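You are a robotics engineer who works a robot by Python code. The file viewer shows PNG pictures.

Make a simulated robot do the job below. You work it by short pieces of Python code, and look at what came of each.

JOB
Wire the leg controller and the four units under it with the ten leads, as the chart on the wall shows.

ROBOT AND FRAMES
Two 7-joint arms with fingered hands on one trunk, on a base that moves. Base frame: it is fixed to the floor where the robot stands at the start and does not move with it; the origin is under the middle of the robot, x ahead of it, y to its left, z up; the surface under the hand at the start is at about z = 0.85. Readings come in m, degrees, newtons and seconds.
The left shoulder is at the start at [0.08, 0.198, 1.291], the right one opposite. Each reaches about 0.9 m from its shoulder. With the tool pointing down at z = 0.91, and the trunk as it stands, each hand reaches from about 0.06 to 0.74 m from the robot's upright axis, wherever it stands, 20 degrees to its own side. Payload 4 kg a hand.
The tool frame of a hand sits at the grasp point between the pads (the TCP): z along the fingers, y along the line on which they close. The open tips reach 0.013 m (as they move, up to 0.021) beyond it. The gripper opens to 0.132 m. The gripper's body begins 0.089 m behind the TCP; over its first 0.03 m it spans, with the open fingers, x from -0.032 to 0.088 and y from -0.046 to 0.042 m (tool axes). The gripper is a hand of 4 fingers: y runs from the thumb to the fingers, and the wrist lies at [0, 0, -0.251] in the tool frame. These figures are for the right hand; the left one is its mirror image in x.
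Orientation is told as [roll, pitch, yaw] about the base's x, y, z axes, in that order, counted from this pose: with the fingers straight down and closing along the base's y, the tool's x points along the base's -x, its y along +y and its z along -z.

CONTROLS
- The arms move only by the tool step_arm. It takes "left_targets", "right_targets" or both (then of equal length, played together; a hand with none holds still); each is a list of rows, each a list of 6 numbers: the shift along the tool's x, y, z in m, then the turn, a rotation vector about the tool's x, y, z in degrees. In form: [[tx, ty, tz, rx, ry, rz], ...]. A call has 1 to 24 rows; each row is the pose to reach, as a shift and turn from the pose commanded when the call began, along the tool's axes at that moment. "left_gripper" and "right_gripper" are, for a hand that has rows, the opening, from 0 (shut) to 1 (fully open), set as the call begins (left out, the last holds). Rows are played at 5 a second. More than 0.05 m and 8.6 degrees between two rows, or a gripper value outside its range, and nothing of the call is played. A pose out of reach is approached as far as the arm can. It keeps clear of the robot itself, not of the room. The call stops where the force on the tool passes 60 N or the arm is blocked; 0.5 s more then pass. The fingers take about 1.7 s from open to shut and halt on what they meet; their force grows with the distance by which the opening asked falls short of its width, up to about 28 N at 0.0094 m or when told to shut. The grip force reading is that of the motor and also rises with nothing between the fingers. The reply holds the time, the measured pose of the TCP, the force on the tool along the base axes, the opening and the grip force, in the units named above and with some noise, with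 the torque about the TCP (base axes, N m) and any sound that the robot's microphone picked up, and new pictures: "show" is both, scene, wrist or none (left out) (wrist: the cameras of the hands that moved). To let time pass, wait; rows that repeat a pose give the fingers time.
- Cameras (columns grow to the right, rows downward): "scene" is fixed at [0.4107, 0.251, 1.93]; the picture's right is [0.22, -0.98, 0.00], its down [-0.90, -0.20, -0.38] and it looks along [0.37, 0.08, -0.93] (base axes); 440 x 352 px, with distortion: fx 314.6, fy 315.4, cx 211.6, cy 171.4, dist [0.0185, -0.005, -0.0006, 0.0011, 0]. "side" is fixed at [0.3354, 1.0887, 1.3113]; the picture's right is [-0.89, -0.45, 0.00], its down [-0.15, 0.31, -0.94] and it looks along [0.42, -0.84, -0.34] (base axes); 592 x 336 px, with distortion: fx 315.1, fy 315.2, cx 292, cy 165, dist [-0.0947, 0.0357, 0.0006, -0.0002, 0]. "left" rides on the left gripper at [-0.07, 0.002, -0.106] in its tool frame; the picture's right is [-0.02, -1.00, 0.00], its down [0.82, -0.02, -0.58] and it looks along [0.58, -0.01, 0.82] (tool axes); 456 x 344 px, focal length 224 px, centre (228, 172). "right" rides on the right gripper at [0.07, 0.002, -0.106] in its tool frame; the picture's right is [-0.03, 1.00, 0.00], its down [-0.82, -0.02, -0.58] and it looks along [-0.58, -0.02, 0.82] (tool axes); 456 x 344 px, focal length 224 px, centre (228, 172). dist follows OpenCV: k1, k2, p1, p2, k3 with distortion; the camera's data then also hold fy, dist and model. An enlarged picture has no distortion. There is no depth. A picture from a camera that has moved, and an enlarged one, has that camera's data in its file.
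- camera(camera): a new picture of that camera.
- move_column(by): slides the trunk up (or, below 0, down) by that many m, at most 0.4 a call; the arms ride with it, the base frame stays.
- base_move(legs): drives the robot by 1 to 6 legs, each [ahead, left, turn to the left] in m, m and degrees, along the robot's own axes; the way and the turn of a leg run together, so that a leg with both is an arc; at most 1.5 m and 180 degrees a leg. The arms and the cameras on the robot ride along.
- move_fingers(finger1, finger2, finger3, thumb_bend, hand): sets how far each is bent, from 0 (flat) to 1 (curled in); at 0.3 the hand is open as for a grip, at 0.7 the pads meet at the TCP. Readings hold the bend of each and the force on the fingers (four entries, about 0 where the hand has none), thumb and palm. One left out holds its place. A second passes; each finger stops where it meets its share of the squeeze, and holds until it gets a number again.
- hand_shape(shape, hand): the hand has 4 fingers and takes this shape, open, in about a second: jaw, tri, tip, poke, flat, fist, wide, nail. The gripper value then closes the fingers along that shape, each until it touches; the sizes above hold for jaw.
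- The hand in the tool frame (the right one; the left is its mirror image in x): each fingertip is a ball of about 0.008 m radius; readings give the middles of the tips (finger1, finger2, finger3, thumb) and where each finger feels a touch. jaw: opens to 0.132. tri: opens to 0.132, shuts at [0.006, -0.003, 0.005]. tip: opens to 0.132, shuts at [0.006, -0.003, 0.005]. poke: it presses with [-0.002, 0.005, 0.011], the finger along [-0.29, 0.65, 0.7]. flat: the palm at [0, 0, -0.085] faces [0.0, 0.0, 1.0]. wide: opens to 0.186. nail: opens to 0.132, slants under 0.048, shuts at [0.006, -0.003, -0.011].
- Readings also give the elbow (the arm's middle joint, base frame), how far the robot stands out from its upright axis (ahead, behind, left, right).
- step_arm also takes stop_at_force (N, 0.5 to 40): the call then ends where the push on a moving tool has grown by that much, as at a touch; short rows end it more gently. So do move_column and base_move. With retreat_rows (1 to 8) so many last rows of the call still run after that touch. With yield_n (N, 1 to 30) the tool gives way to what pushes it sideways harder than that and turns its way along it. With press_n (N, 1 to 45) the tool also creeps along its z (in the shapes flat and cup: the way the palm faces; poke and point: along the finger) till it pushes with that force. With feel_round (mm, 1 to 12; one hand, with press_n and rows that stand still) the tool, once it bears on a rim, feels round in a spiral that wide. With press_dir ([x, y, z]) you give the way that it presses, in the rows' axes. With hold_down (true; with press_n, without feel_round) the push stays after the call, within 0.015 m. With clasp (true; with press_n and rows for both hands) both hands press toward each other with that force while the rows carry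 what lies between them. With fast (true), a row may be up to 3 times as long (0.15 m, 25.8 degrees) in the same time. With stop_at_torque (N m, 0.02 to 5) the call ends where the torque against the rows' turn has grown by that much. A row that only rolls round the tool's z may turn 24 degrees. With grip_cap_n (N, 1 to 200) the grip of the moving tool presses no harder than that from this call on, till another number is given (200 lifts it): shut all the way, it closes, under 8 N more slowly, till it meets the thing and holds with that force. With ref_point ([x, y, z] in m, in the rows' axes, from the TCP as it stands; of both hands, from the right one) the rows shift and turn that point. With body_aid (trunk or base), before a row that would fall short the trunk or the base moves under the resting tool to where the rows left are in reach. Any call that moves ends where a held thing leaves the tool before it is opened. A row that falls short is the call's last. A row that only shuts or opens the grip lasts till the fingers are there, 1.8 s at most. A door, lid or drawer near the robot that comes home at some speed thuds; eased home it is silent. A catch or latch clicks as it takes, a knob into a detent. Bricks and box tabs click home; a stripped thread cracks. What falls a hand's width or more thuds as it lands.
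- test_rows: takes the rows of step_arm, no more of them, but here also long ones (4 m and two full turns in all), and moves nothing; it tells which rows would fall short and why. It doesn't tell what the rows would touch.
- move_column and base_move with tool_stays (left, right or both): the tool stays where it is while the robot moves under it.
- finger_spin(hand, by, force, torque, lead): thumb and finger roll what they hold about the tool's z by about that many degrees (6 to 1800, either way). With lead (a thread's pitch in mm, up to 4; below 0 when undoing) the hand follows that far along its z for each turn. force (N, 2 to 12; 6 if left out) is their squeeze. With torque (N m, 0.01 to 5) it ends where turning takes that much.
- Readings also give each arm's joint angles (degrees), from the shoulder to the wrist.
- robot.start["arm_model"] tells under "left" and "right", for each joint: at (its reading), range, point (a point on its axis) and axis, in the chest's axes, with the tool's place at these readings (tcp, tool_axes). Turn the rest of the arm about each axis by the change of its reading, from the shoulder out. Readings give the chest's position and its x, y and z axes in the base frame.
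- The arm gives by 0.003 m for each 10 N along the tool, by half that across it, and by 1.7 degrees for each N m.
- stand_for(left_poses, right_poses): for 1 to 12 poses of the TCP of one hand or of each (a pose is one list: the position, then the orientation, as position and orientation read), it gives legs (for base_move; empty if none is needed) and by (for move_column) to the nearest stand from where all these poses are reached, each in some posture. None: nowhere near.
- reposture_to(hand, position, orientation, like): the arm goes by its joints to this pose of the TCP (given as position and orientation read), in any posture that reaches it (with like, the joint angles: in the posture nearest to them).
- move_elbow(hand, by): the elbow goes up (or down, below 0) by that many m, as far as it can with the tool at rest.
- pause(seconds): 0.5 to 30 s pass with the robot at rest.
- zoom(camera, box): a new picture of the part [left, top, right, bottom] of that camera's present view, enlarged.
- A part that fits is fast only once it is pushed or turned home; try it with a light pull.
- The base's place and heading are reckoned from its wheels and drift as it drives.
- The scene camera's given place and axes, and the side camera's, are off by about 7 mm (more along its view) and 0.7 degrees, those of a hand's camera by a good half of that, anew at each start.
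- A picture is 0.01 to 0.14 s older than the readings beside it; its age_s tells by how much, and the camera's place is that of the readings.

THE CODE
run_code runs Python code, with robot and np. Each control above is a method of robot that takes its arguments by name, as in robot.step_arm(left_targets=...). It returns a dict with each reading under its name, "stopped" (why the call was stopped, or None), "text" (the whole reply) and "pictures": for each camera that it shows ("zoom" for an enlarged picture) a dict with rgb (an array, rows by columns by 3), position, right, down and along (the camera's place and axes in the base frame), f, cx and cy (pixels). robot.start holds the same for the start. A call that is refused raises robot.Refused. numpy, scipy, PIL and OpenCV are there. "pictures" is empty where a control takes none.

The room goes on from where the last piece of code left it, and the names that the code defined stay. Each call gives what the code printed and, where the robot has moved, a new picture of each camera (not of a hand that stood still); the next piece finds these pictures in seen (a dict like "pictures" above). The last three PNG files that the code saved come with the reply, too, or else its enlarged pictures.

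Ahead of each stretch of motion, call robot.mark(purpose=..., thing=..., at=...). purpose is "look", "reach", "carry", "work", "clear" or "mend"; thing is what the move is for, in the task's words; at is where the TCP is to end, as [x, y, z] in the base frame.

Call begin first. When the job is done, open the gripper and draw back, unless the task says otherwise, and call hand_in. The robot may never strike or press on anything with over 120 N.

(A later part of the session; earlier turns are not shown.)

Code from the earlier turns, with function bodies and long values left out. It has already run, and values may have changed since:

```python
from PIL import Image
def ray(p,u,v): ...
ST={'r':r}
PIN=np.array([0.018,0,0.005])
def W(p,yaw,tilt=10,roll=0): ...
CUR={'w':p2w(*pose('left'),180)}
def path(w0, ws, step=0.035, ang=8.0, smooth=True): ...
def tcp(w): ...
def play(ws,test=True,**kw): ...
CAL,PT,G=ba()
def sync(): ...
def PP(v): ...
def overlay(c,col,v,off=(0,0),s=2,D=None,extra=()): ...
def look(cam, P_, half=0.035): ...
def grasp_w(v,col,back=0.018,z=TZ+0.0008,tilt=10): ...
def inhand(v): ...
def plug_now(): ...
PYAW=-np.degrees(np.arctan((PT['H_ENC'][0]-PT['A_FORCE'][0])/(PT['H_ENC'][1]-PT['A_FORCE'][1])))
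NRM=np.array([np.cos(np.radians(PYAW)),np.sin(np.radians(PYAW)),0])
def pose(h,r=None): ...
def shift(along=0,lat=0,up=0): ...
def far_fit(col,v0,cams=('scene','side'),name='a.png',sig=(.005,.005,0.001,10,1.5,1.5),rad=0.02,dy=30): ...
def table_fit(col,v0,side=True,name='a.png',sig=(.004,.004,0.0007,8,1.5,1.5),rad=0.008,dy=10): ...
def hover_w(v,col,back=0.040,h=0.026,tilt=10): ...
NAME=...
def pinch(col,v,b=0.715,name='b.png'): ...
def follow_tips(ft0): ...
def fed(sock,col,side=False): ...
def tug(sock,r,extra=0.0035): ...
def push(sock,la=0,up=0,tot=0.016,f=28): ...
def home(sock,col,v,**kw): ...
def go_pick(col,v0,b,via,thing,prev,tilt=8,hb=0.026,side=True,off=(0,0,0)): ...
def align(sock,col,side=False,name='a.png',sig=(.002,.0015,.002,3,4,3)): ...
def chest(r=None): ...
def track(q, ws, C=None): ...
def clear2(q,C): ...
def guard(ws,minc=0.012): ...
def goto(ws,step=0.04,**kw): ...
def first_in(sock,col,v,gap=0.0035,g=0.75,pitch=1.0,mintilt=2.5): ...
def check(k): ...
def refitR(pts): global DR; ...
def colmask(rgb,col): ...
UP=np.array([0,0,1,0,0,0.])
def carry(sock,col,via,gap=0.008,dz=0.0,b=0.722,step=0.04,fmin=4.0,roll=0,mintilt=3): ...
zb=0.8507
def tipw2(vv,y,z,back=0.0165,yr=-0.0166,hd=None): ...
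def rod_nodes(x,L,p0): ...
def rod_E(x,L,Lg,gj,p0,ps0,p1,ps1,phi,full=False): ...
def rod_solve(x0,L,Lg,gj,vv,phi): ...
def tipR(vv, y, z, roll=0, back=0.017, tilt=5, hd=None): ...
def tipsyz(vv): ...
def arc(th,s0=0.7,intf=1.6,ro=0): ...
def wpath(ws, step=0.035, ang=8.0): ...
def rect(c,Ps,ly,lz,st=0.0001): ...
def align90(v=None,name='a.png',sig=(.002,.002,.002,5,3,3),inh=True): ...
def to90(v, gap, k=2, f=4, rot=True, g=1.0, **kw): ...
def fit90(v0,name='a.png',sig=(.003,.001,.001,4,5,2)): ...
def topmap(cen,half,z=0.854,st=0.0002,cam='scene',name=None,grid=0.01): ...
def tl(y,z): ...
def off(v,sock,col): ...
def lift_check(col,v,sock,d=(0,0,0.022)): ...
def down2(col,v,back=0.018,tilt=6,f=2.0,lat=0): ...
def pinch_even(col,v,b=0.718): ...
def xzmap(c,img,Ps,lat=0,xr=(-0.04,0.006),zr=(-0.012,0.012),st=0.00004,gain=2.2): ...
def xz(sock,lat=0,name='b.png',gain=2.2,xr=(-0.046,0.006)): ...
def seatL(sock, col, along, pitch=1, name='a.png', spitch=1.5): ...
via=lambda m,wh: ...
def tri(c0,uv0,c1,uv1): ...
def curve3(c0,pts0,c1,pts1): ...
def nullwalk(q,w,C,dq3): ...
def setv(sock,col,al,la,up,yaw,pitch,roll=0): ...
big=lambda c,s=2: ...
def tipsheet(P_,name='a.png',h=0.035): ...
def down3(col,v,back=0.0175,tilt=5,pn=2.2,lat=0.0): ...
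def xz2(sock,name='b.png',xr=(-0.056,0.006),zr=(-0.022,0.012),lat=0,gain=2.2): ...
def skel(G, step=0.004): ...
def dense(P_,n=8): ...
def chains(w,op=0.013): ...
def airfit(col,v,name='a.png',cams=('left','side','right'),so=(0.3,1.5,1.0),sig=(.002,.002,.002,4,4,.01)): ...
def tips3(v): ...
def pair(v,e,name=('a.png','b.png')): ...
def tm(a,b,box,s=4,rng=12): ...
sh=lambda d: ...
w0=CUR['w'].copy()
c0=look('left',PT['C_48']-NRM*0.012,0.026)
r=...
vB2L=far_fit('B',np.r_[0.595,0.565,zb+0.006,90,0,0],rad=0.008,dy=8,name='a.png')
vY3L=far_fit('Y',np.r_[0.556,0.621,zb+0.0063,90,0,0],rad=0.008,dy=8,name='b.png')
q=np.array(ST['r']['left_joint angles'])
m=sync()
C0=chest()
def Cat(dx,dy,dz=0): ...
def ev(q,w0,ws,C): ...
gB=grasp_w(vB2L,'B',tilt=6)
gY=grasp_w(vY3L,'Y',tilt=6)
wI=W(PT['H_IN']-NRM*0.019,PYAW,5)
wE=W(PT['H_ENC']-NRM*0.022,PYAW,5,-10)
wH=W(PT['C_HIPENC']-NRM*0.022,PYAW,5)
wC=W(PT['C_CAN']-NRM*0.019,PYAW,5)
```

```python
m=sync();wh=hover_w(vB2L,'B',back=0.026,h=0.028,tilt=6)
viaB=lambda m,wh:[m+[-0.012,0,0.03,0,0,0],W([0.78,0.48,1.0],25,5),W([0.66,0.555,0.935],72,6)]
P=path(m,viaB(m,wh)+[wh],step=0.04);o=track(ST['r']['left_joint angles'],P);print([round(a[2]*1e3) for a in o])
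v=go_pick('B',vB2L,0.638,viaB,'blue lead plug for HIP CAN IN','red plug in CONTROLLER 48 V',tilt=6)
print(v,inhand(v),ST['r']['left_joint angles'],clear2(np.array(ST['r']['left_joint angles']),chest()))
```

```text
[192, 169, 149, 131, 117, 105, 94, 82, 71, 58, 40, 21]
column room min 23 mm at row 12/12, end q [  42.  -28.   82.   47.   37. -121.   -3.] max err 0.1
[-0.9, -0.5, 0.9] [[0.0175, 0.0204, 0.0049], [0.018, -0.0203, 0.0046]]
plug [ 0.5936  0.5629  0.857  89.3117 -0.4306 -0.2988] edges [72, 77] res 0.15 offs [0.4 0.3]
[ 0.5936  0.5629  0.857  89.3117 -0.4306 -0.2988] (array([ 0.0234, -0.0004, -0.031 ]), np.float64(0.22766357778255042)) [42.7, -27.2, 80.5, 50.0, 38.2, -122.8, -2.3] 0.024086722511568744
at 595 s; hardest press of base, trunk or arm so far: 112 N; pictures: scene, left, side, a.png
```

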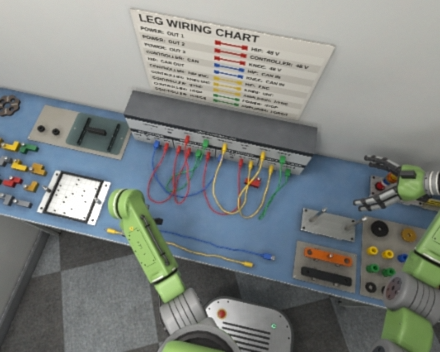

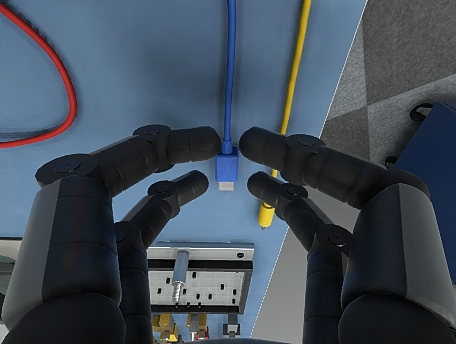

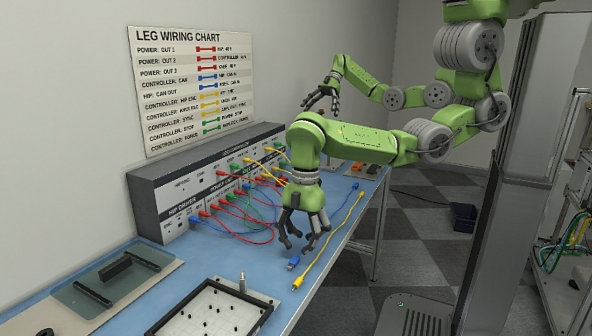

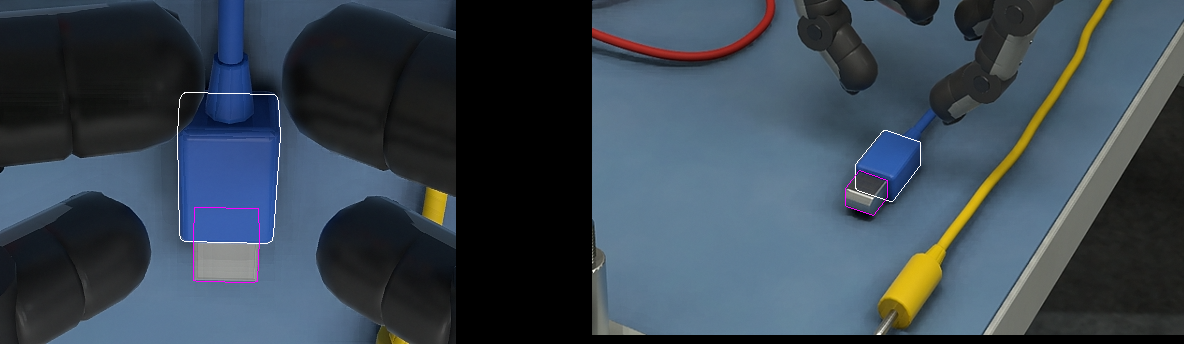

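```python
def down4(col,v,back=0.0178,tilt=6,pn=2.0,side=True):
    wg=grasp_w(v,col,back=back,tilt=tilt);m=sync();P=path(m,[wg+UP*0.013,wg+UP*0.005],step=0.014)+[wg+UP*0.002];guard(P)
    r=play(P,test=False)
    if r['stopped']: return v
    r=play([wg,wg,wg],test=False,press_n=pn);print('down',CUR['m'],r['left_contact_force'],r['left_finger forces'],r.get('left_touch'));sync()
    v=table_fit(col,v,side=side,rad=0,sig=(.002,.002,0.0007,5,3,1.5));print('inhand',inhand(v));tipsyz(v);return v
v=down4('B',v);print(clear2(np.array(ST['r']['left_joint angles']),chest()))
```

```text
column room min 30 mm at row 1/3, end q [  43.  -24.   75.   48.   35. -118.   -5.] max err 0.0
down [ 0.5936  0.5453  0.8598 89.0821  6.2365 -0.0422] [0.3, -0.1, 4.0] [0.1, 3.4, 0.0, 0.0, 0.0, 0.0] [None, [0.0138, 0.0184, 0.0147], None, None]
plug [ 0.5937  0.563   0.8572 89.3091  1.7962 -0.1698] edges [97, 77] res 0.26 offs [ 0.  -0.5]
inhand (array([ 0.0176,  0.0002, -0.0026]), np.float64(0.22708762817808292))
right tip back 18.0 y -19.5 z 8.5
left tip back 17.6 y 20.2 z 9.5
0.030128264442369046
at 597 s; hardest press of base, trunk or arm so far: 112 N; pictures: scene, left, side, a.png
```

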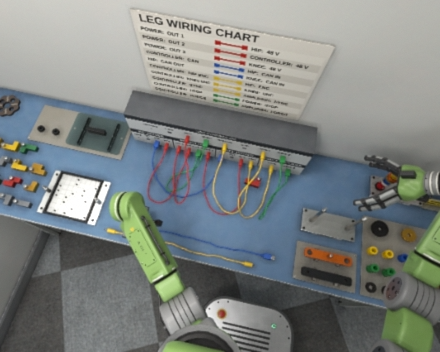

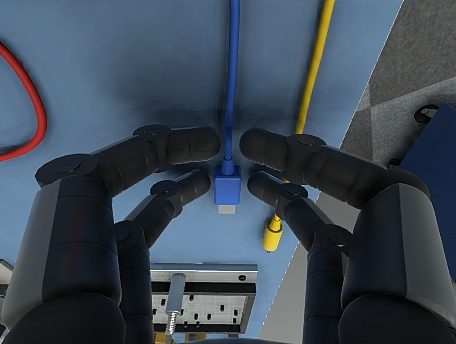

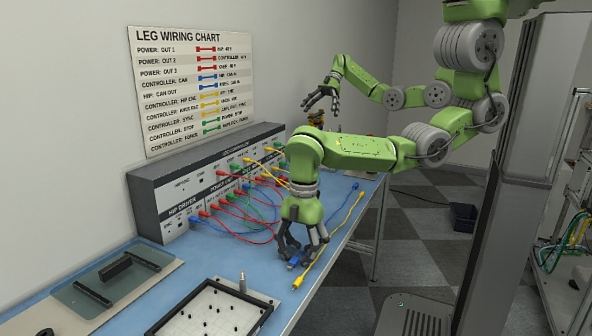

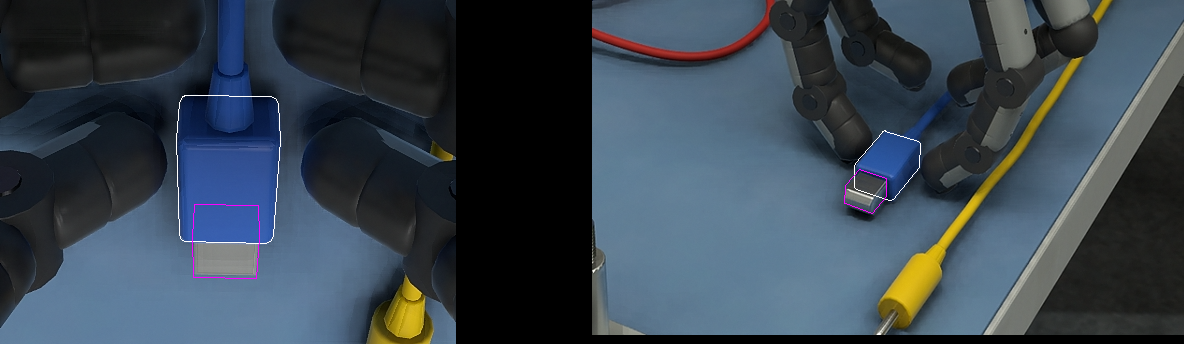

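```python
v=pinch('B',v,0.725);r=ST['r'];print(r.get('left_touch'));tipsyz(v)
if min(r['left_finger forces'][1:3])>4:
    r=lift_check('B',v,'H_IN',d=(0.014,0.002,0.024));print(plug_now(),clear2(np.array(ST['r']['left_joint angles']),chest()))
    v1=plug_now();c0=look('left',v1[:3]-0.01*PP(v1)[1][:,0],0.03);overlay(c0,'B',v1,(0,0),1).save('a.png')
```

```text
pinch [0.1, 10.9, 6.9, 0.0, 0.1, 0.0] [[0.0184, 0.0159, 0.0057], [0.0176, -0.012, 0.0066]] [0.6, -0.8, 4.3]
plug [ 0.5947  0.5631  0.8574 88.9665  2.3022 -0.6825] edges [55, 56] res 0.18 offs [-0.5 -0.8]
inhand (array([ 0.0172, -0.0015, -0.0028]), np.float64(-0.11972107904026075))
[None, [0.0158, 0.0128, 0.0097], [0.0186, -0.0057, 0.0066], None]
right tip back 16.7 y -14.5 z 8.9
left tip back 17.5 y 13.4 z 7.8
column room min 33 mm at row 1/2, end q [  42.  -22.   77.   46.   37. -121.   -2.] max err 0.1
lifted [-0.5, 0.3, -1.4] [5.9, 5.9] [[0.0184, 0.0172, 0.007], [0.0176, -0.012, 0.0066]] [None, [0.0174, 0.0113, 0.0068], [0.0177, -0.0059, 0.0055], None]
[ 0.6083  0.5643  0.8784 89.0182 -0.2917 -0.4324] 0.036706855260519845
at 599 s; hardest press of base, trunk or arm so far: 112 N; pictures: scene, left, side, b.png, a.png
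```

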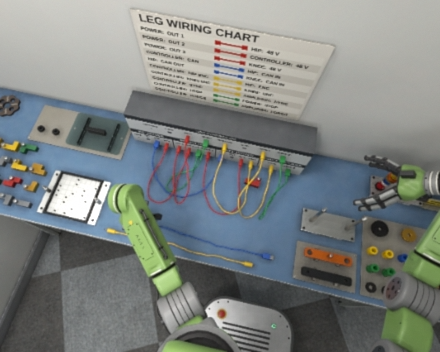

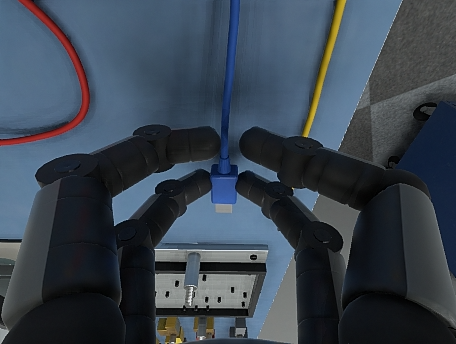

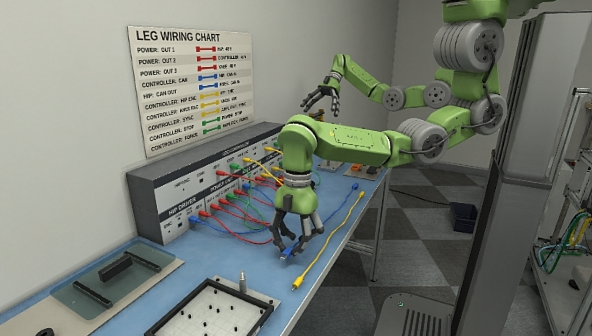

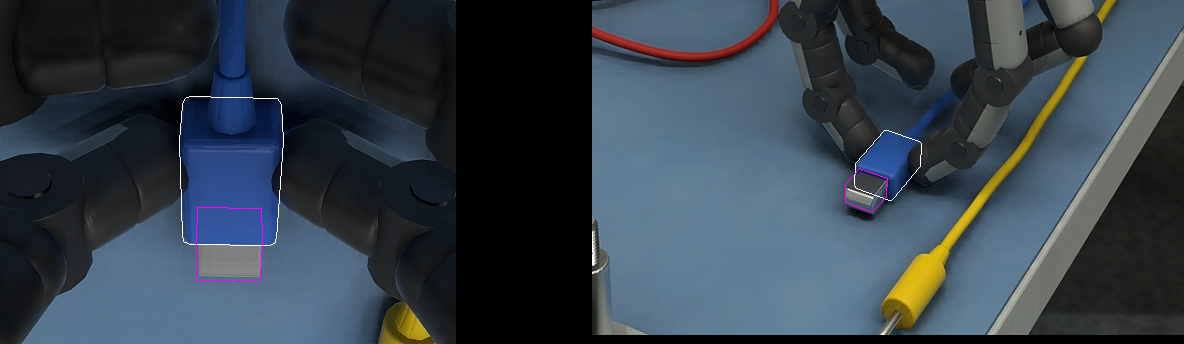

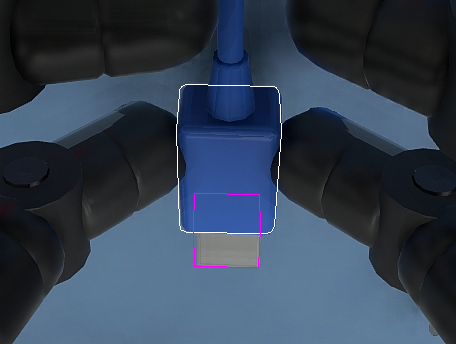

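```python
m=sync();ft0=np.array(ST['r']['left_fingertips'])[1:3].mean(0)
r=goto([W([0.665,0.535,0.905],70,6),W([0.738,0.495,0.915],30,6)],step=0.035);print(r['left_contact_force'],r['left_finger forces'][1:3],r['left_joint angles'])
if not r['stopped']:
    r=robot.base_move(legs=[[0.025,0.115,0]],tool_stays='right');ST['r']=r;print(r['stopped'],r['robot x, y, heading'],r['right_position'],r['right_joint angles'],r['left_finger forces'][1:3]);print(sync())
    refitR([PT[k] for k in('A_SYNC','C_48','H_IN','C_HIPENC')])
    im,px_=topmap((0.72,0.36),0.26,st=0.0006,name='b.png',grid=0.04)
```

```text
column room min 48 mm at row 1/8, end q [  31.   -4.   68.   42.   44. -125.  -48.] max err 0.0
[0.4, -0.6, -0.4] [6.0, 6.0] [31.6, -4.3, 68.7, 41.9, 43.9, -124.5, -48.3]
None [0.2486, 0.15, 0.5] [0.8205, -0.1382, 1.0717] [31.0, 18.4, 64.4, 27.2, 153.1, 165.2, -75.0] [5.9, 5.9]
[ 0.7612  0.6139  0.9159 30.3857  6.1146  0.0381]
right view: shift px [-0.1 -0.2] n 3028 corr 0.98
right view: shift px [-0.  -0.1] n 3030 corr 0.86
right view: shift px [-0.1 -0.1] n 2059 corr 0.86
right view: shift px [-0.1 -0.1] n 2895 corr 0.76
[ 0.0006 -0.011   0.0077  0.0006  0.0109  0.0118] [0.0001 0.0001 0.0001 0.0001 0.0003 0.0001]
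at 604 s; hardest press of base, trunk or arm so far: 112 N; pictures: scene, left, side, b.png
```

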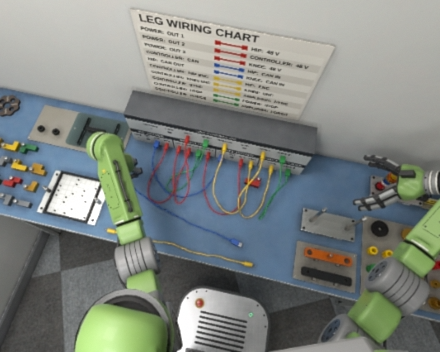

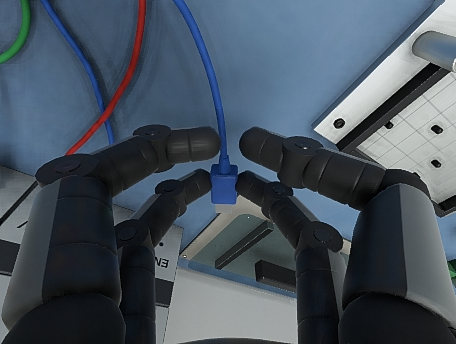

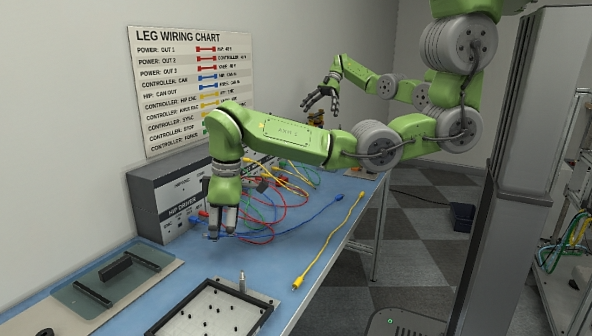

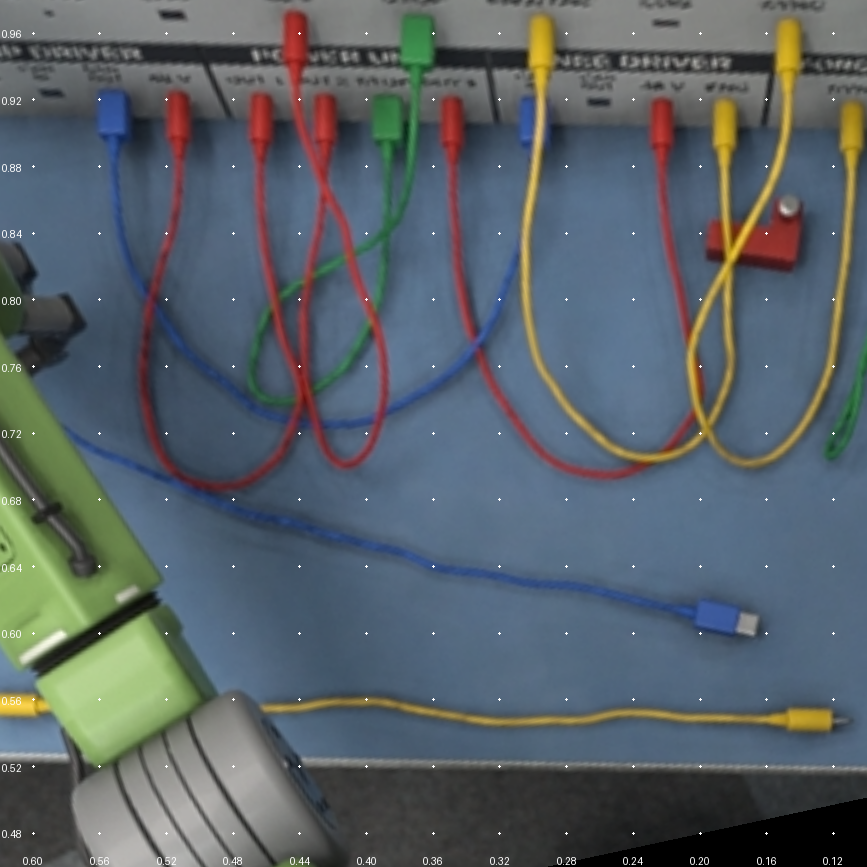

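```python
print({k:PT[k].round(4) for k in ('H_OUT','H_IN','H_ENC','C_HIPENC','C_CAN')})
X,R=pose('left');cen=X+R@PIN;c0=look('left',cen,0.045);c1=look('side',cen,0.04);c2=look('scene',cen,0.05)
big(c0).save('a.png');big(c1).save('b.png');print(ST['r']['left_fingertips'],ST['r']['left_bend'])
```

```text
{'H_OUT': array([0.9101, 0.5427, 0.8812]), 'H_IN': array([0.9106, 0.5797, 0.8812]), 'H_ENC': array([0.9112, 0.6167, 0.8812]), 'C_HIPENC': array([0.9102, 0.5521, 0.9713]), 'C_CAN': array([0.9092, 0.4862, 0.9713])}
[[-0.0182, 0.0126, -0.0106], [0.0184, 0.0172, 0.007], [0.0184, -0.0108, 0.0057], [-0.0181, -0.012, -0.0109]] [0.73, 0.64, 0.68, 0.55]
at 604 s; hardest press of base, trunk or arm so far: 112 N; pictures: a.png, b.png
```

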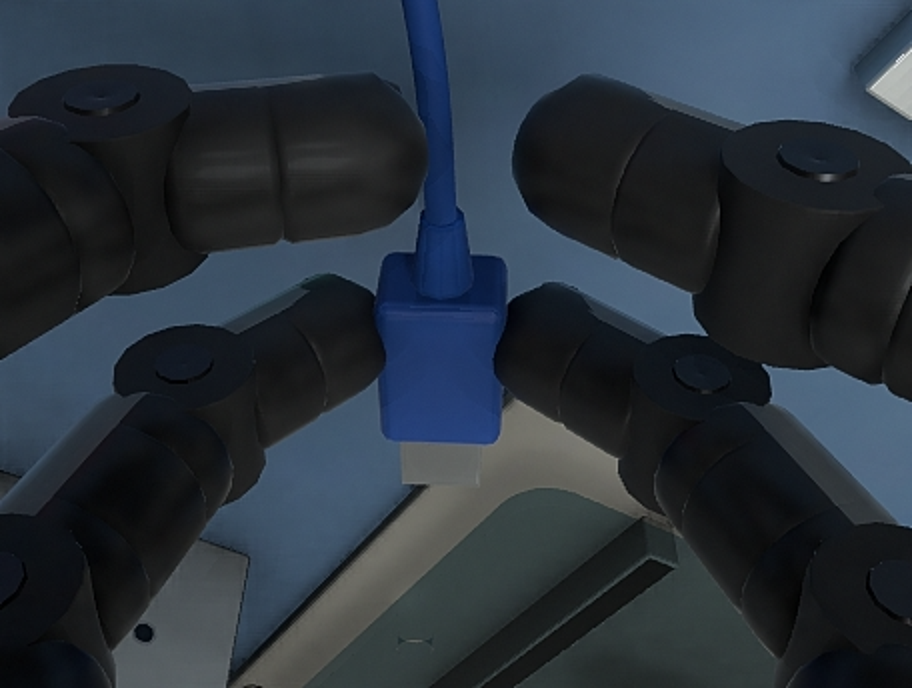

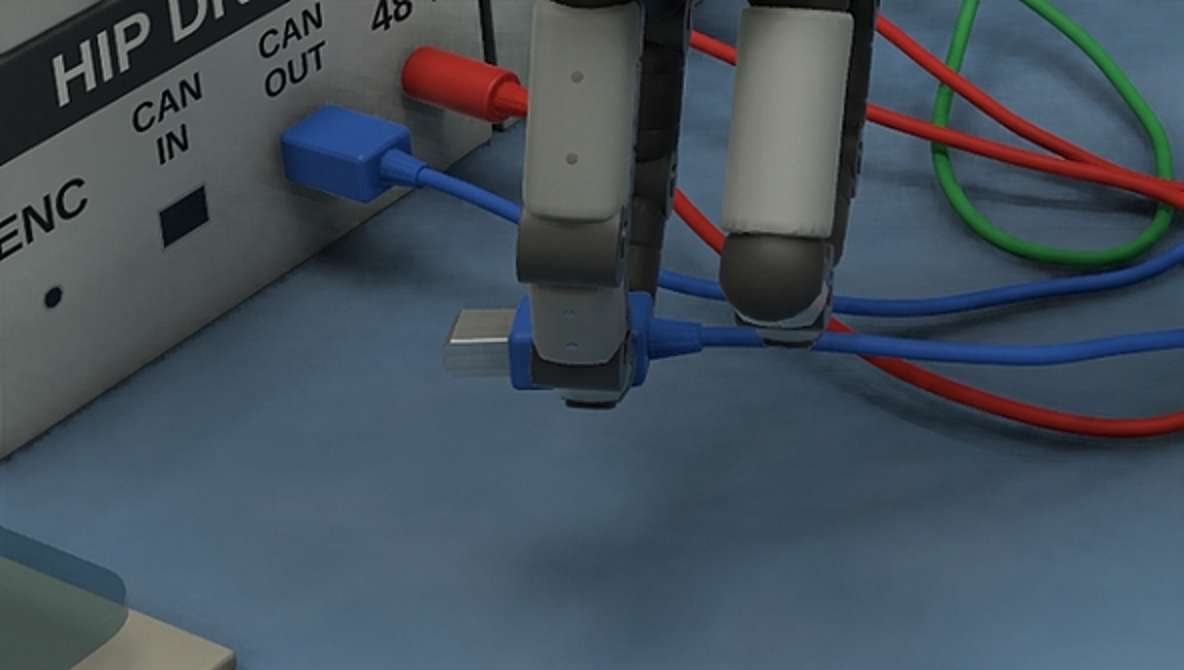

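```python
def ontool(c,uv,xt):
    o,d=ray(c,uv[0]/2,uv[1]/2);X,R=pose('left');o=R.T@(o-X);d=R.T@d;return o+d*(xt-o[0])/d[0]
pl=CUR['ih'][0]-CUR['ih'][1][:,0]*0.0175;print('plug axis at pinch (tool)',pl*1e3)
for nm,uv,xt in (('R pin',(185,365),0.0085),('L pin',(703,372),0.0085),('R disc outer',(114,378),0.0095),('R disc low',(185,326),0.0095),('R back a',(310,277),0.0125),('R back b',(222,330),0.0115),('L back a',(575,290),0.0125),('L back b',(650,340),0.0115)):
    p=ontool(c0,uv,xt);print(nm,(p*1e3).round(1),'lateral from plug %.1f, above its axis %.1f'%(abs(p[1]-pl[1])*1e3,-(p[2]-pl[2])*1e3+(p[0]-0.018)*0.105e3))
```

```text
plug axis at pinch (tool) [17.408   2.0933  8.4332]
R pin [  8.5  30.6 -11.8] lateral from plug 28.5, above its axis 19.2
L pin [  8.5 -27.9 -11.2] lateral from plug 30.0, above its axis 18.7
R disc outer [  9.5  38.4 -13.1] lateral from plug 36.3, above its axis 20.6
R disc low [ 9.5 32.5 -3.3] lateral from plug 30.4, above its axis 10.9
R back a [12.5 19.5 11.7] lateral from plug 17.5, above its axis -3.9
R back b [11.5 28.7 -1.4] lateral from plug 26.6, above its axis 9.1
L back a [ 12.5 -15.5  10. ] lateral from plug 17.6, above its axis -2.2
L back b [ 11.5 -23.6  -1.7] lateral from plug 25.7, above its axis 9.4
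at 604 s; hardest press of base, trunk or arm so far: 112 N; pictures: none, as the robot has not moved
```

```python
follow_tips(ft0)
v=carry('H_IN','B',lambda wt:[W([0.80,0.592,0.895],8,6),wt+shift(-0.03,0,0.002)],gap=0.008,step=0.033,fmin=0)
print(ST['r']['left_joint angles'],(CUR['m']-CUR['w'])[:3]*1e3)
```

```text
column room min 107 mm at row 1/5, end q [  25.   26.   40.   30.   38. -110.  -81.] max err 0.1
arrived [0.7, -0.2, 0.0] [0.0, 5.9, 5.9, 0.0, 0.0, 0.0] [[0.0184, 0.0172, 0.007], [0.0184, -0.0108, 0.0057]] [None, [0.0178, 0.0111, 0.0069], [0.0182, -0.0057, 0.0066], None] [ 0.8731  0.583   0.8842 -0.7793  6.2773  0.6007]
selfloc [-1.33, -1.62, ('sock', np.float64(-0.32))] area 0.75 e mm [ 2.5  2.3 -2.4]
sleeve -1.5 mm -> pitch 0.5
angles [0.2 0.5 3. ] moved in hand [ 2.8  1.1 -2.3] [1.2 0.5 2.8] [48, 19] 0.21 offs [ 0.2 -1.7 -0.   0. ] [0.04 0.16]
TIP from socket mm: along -8.5 lateral -1.5 up 0.9
[24.6, 24.3, 42.3, 30.3, 38.0, -110.5, -80.2] [-0.8486 -0.4967  0.6746]
at 606 s; hardest press of base, trunk or arm so far: 112 N; pictures: scene, left, side, a.png
```

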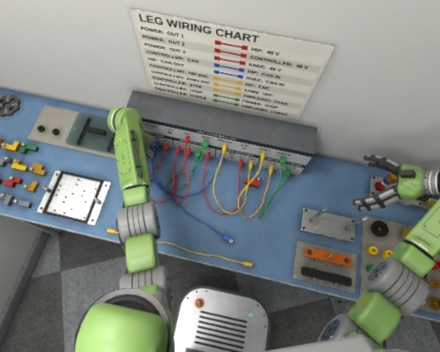

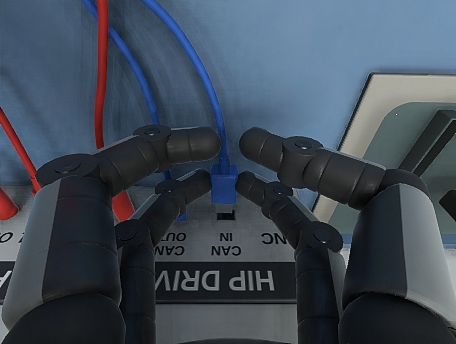

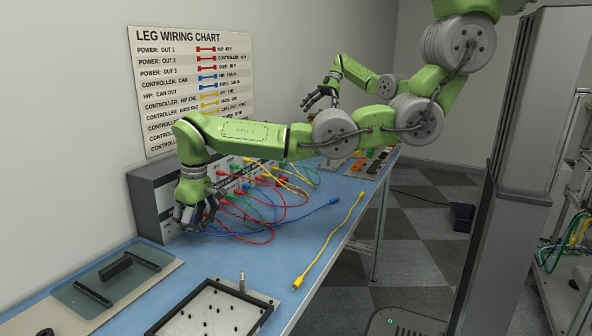

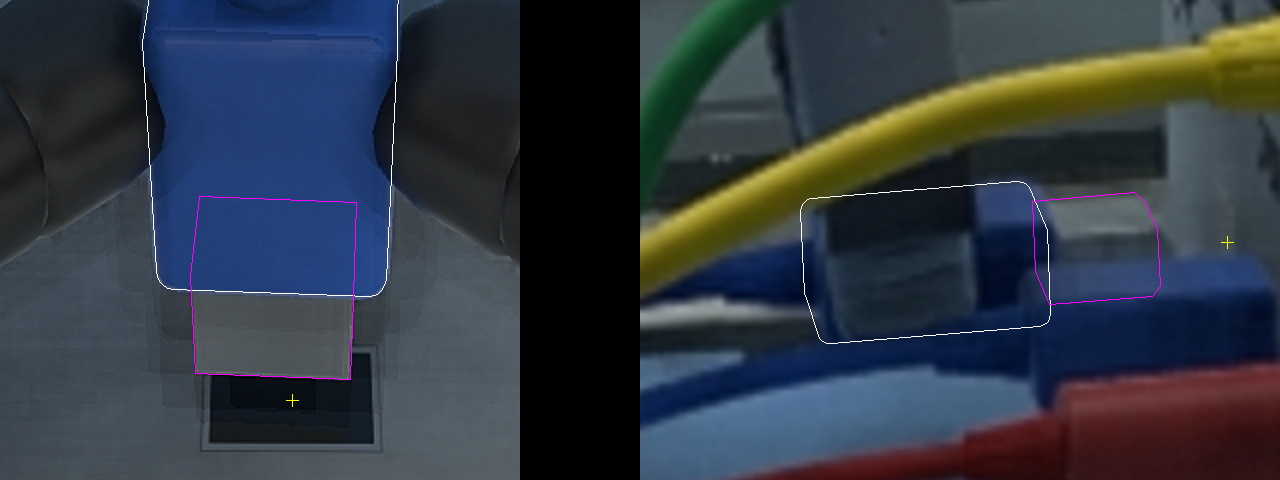

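```python
r=first_in('H_IN','B',v,g=0.9)
v,S=align('H_IN','B');print(off(v,'H_IN','B'),v[3:]);xz('H_IN',xr=(-0.056,0.006),lat=-0.006)
```

```text
asked [ 5.   1.6 -0.9] [-0.   0.1 -3. ] [0.7, 0.6, -0.3] [None, [0.0183, 0.0103, 0.0067], [0.018, -0.0066, 0.006], None]
selfloc [0.65, 0.49] area 0.66 e mm [ 0.6 -0.   0.3]
sleeve 0.8 mm -> pitch 2.0
angles [0.4 2.  0.3] moved in hand [-0.6  0.1  0.3] [0.2 1.5 0.5] [48, 25] 0.15 offs [ 0.   0.2  0.  -0. ] [-0.1   0.07]
TIP from socket mm: along -2.6 lateral 1.5 up -1.7
(np.float64(-2.5914437469694622), np.float64(1.4993419180280132), np.float64(-1.7330894461599078)) [0.3763 2.0255 0.2688]
at 607 s; hardest press of base, trunk or arm so far: 112 N; pictures: scene, left, side, a.png, b.png
```

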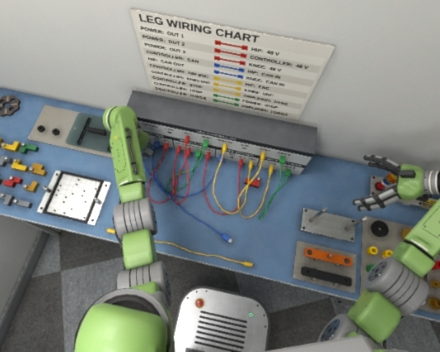

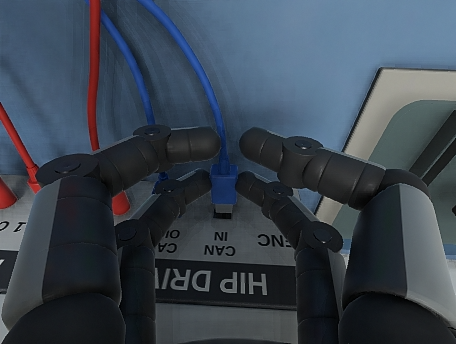

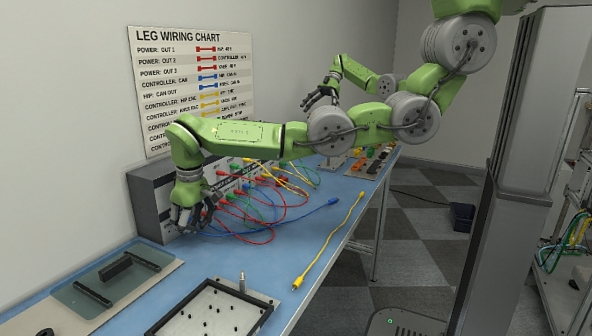

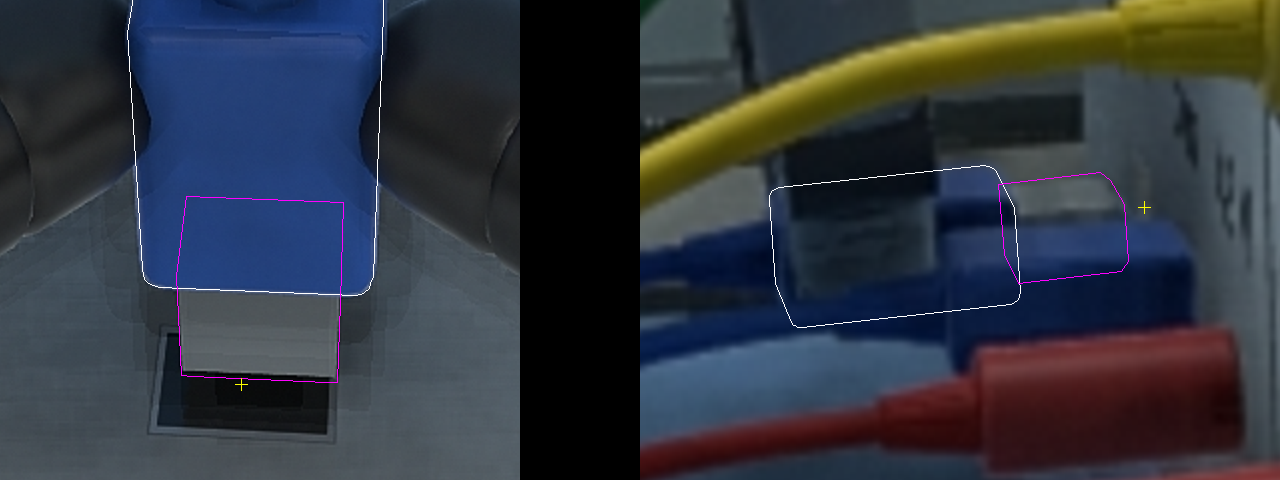

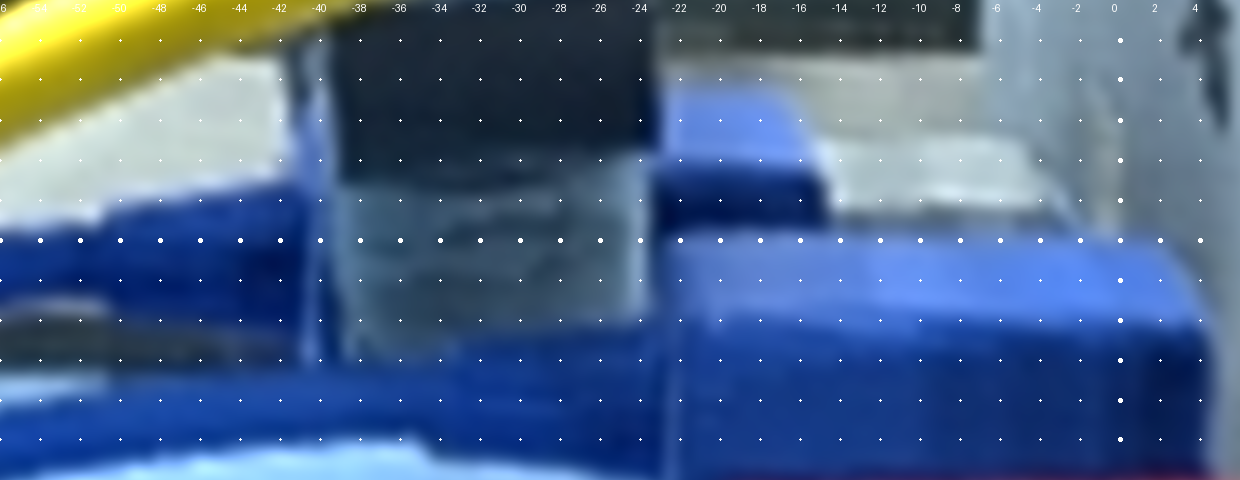

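```python
print((CUR['m']-CUR['w'])[:3]*1e3)
w0=CUR['w'].copy();m=CUR['m'].copy();la,up=-0.0010,0.0013
robot.mark(purpose='work',thing='plug into '+NAME['H_IN'],at=tcp(m+shift(0.011,la,up)))
r=play([w0+shift(d,la,up) for d in (0.0003,0.0015,0.004,0.0075,0.010,0.012)],test=False,stop_at_force=6);print(r['left_contact_force'],r['left_finger forces'][1:3],((CUR['m']-m)[:3]*1e3).round(1))
v=fed('H_IN','B');xz('H_IN',xr=(-0.056,0.006),lat=-0.006)
```

```text
[-0.3805 -0.8293  0.2267]
STOPPED stopped in row 6 (left hand): the force on the tool changed by as much as was asked; the commanded pose now lies on the row's line, as far along as the tool got
[-1.9, -0.2, 0.3] [6.2, 6.3] [ 9.8 -0.1  1.3]
sleeve 1.7 mm -> pitch 2.7
FRONT from socket mm: along -5.7 lateral 1.3 up -0.1 [0.8 2.7 0.5] [63, 16] 0.19 e [ 0.9 -0.  -0.2] offs [-0.   0.1  0.   0. ]
at 609 s; hardest press of base, trunk or arm so far: 112 N; pictures: scene, left, side, a.png, b.png
```

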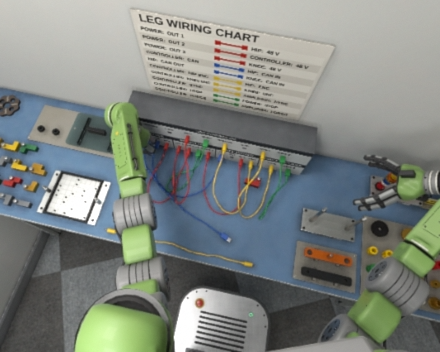

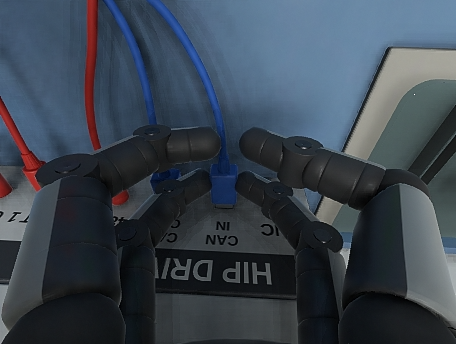

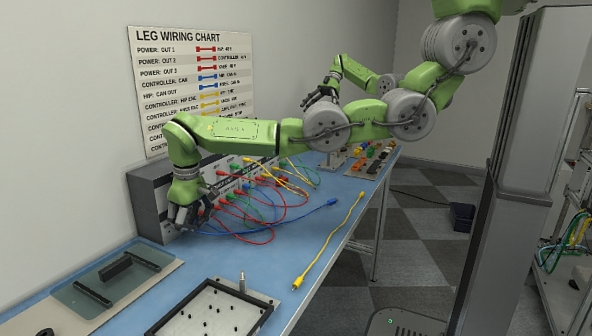

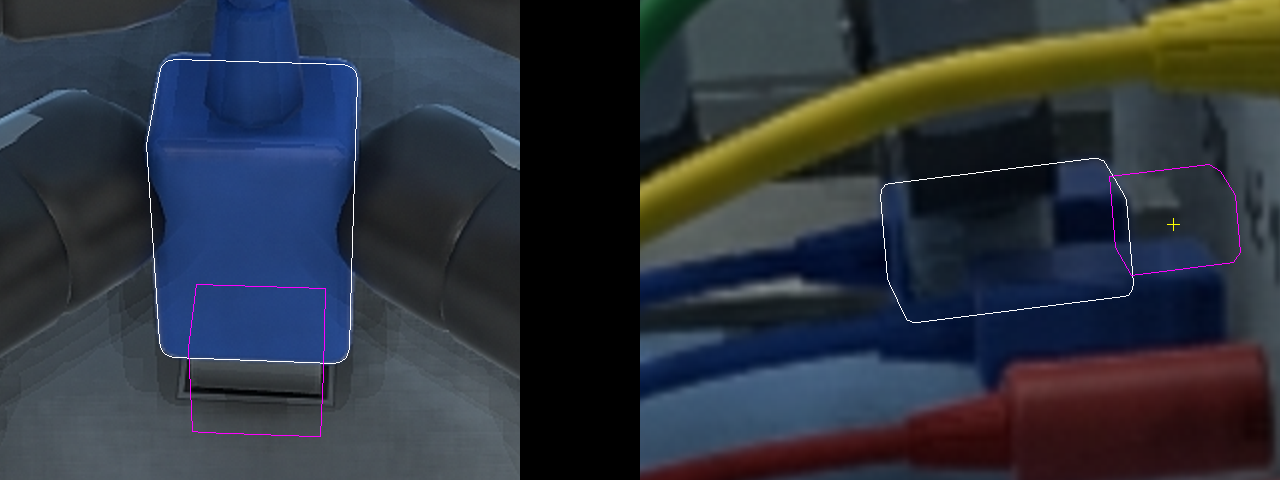

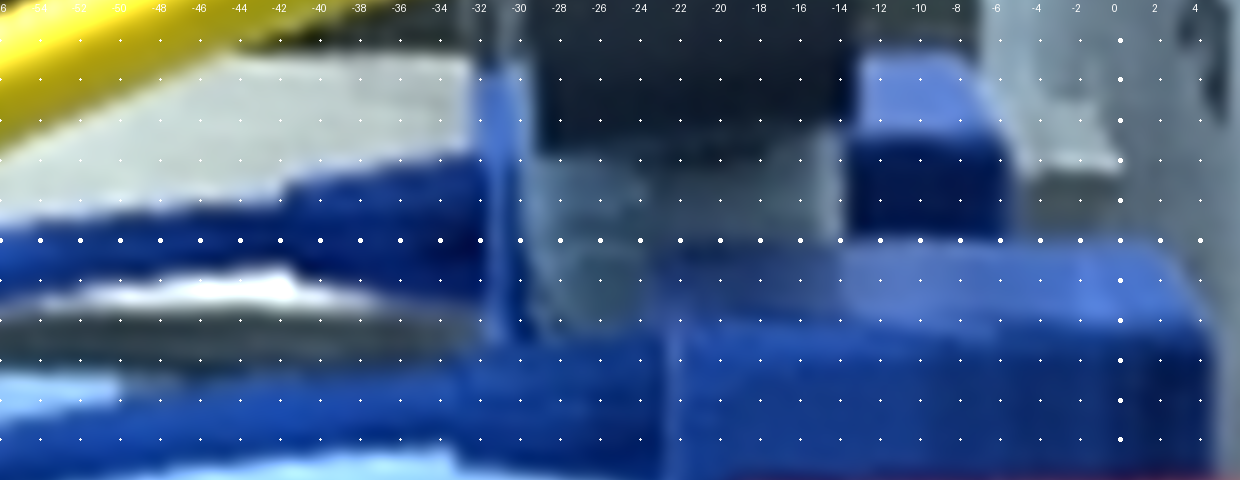

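```python
ok,r,v=home('H_IN','B',v,side=False,opening=0.635);print(ok)
xz('H_IN',xr=(-0.056,0.006),lat=-0.006)
```

```text
sleeve 1.4 mm -> pitch 2.4
FRONT from socket mm: along -5.8 lateral -0.0 up 0.3 [-0.4  2.4  0.1] [93, 17] 0.16 e [ 1.9 -0.  -0.3] offs [-0.4  0.1  0.   0. ]
at sleeve, err [-1.1 -0.5 -1.4]
sleeve [0.1, 7.3, 7.3, 0.0, 0.1, 0.0] [-1.3, 0.2, -0.3] [[0.0181, 0.0086, 0.0042], [0.0187, -0.0081, 0.0047]] [None, [0.0185, 0.0041, 0.0041], [0.0191, -0.0032, 0.004], None]
t 613.7 stopped: None
   contact_force [-20.0, 0.0, 1.6]
   finger forces [0.0, 14.7, 14.3, 0.0, 0.1, 0.1]
   fingertips [[-0.0182, 0.0126, -0.0106], [0.0181, 0.0086, 0.0042], [0.0187, -0.0081, 0.0047], [-0.0181, -0.012, -0.0109]]
  >> heard: snap
  >> hardest press of base, trunk or arm so far: 112 N
  >> stops so far: 1
moved [ 8.3  2.  -0.4] asked [15.8  0.1  2.8]
no sleeve seen
FRONT from socket mm: along 0.0 lateral 1.4 up 0.2 [-0.8 -0.5  0.6] [63, 30] 0.19 e [ 1.5 -0.  -2.1] offs [ 0.3  0.9  0.  -0. ]
pull [1.3, -0.2, -1.8] [4.6, 5.4] []
no sleeve seen
FRONT from socket mm: along -0.2 lateral 0.9 up 0.6 [-0.4 -3.7  1.1] [66, 36] 0.28 e [ 1.5 -0.   0.5] offs [-0.  -0.5 -0.   0.1]
True
at 615 s; hardest press of base, trunk or arm so far: 112 N; pictures: scene, left, side, a.png, b.png
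```

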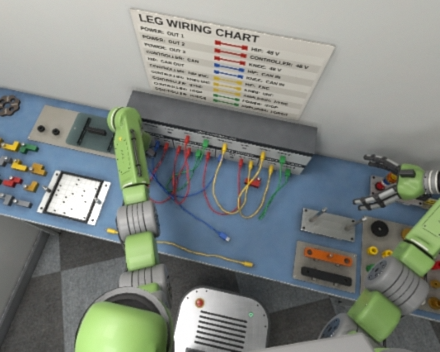

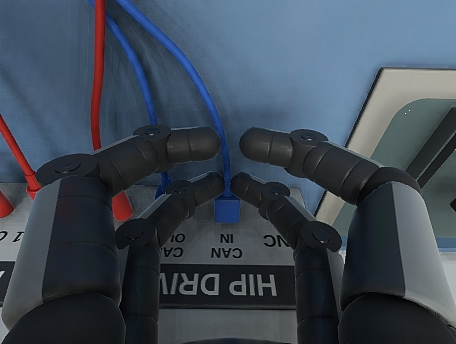

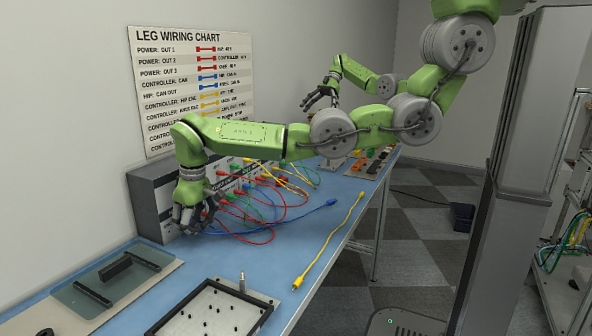

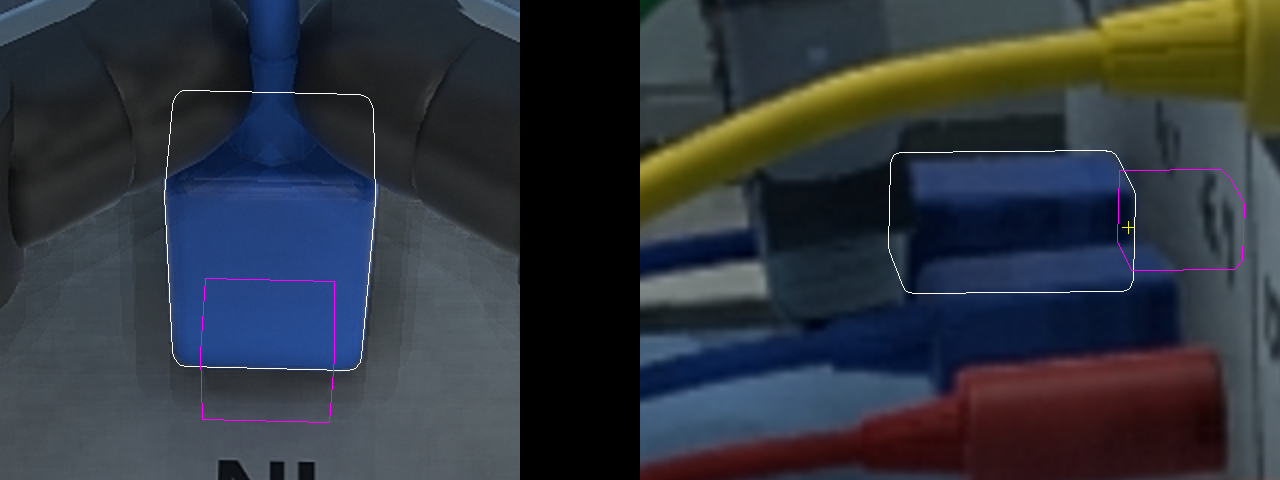

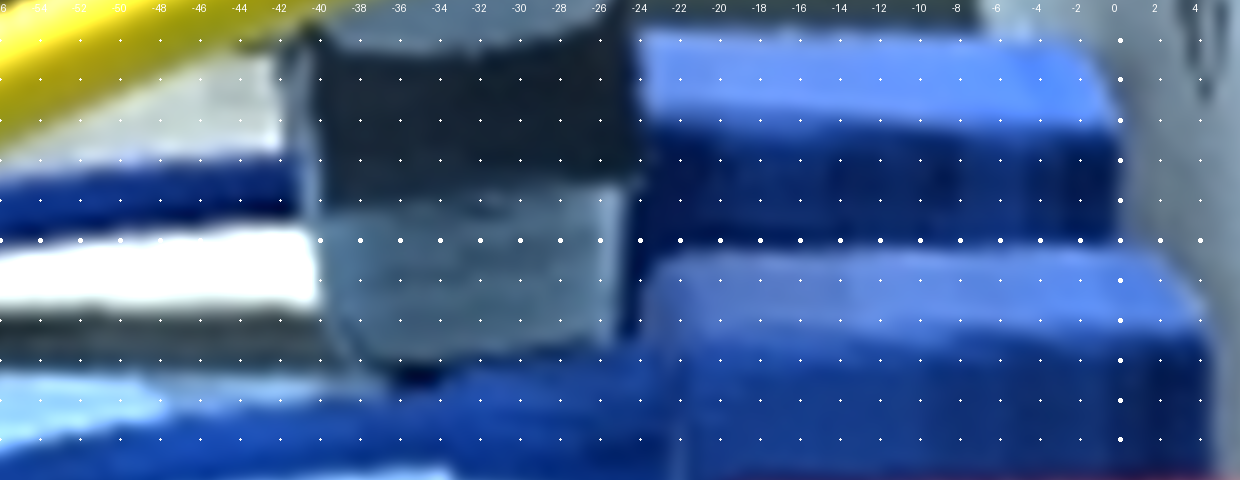

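```python
w0=CUR['w'].copy();r=play([w0+shift(-0.0016,0,-0.0008)],test=False);print('pull',r['left_contact_force'],r['left_finger forces'][1:3],[l for l in r['text'].split('\n') if 'heard' in l])
t_=check('H_IN')
im,px_=topmap((0.70,0.34),0.26,st=0.0006,name='b.png',grid=0.04)
```

```text
pull [5.9, 0.4, -2.1] [6.3, 7.1] []
H_IN along -0.7 up 0.6 [-0.9 -6.8  0.3] [30] 0.23
at 615 s; hardest press of base, trunk or arm so far: 112 N; pictures: scene, side, b.png
```

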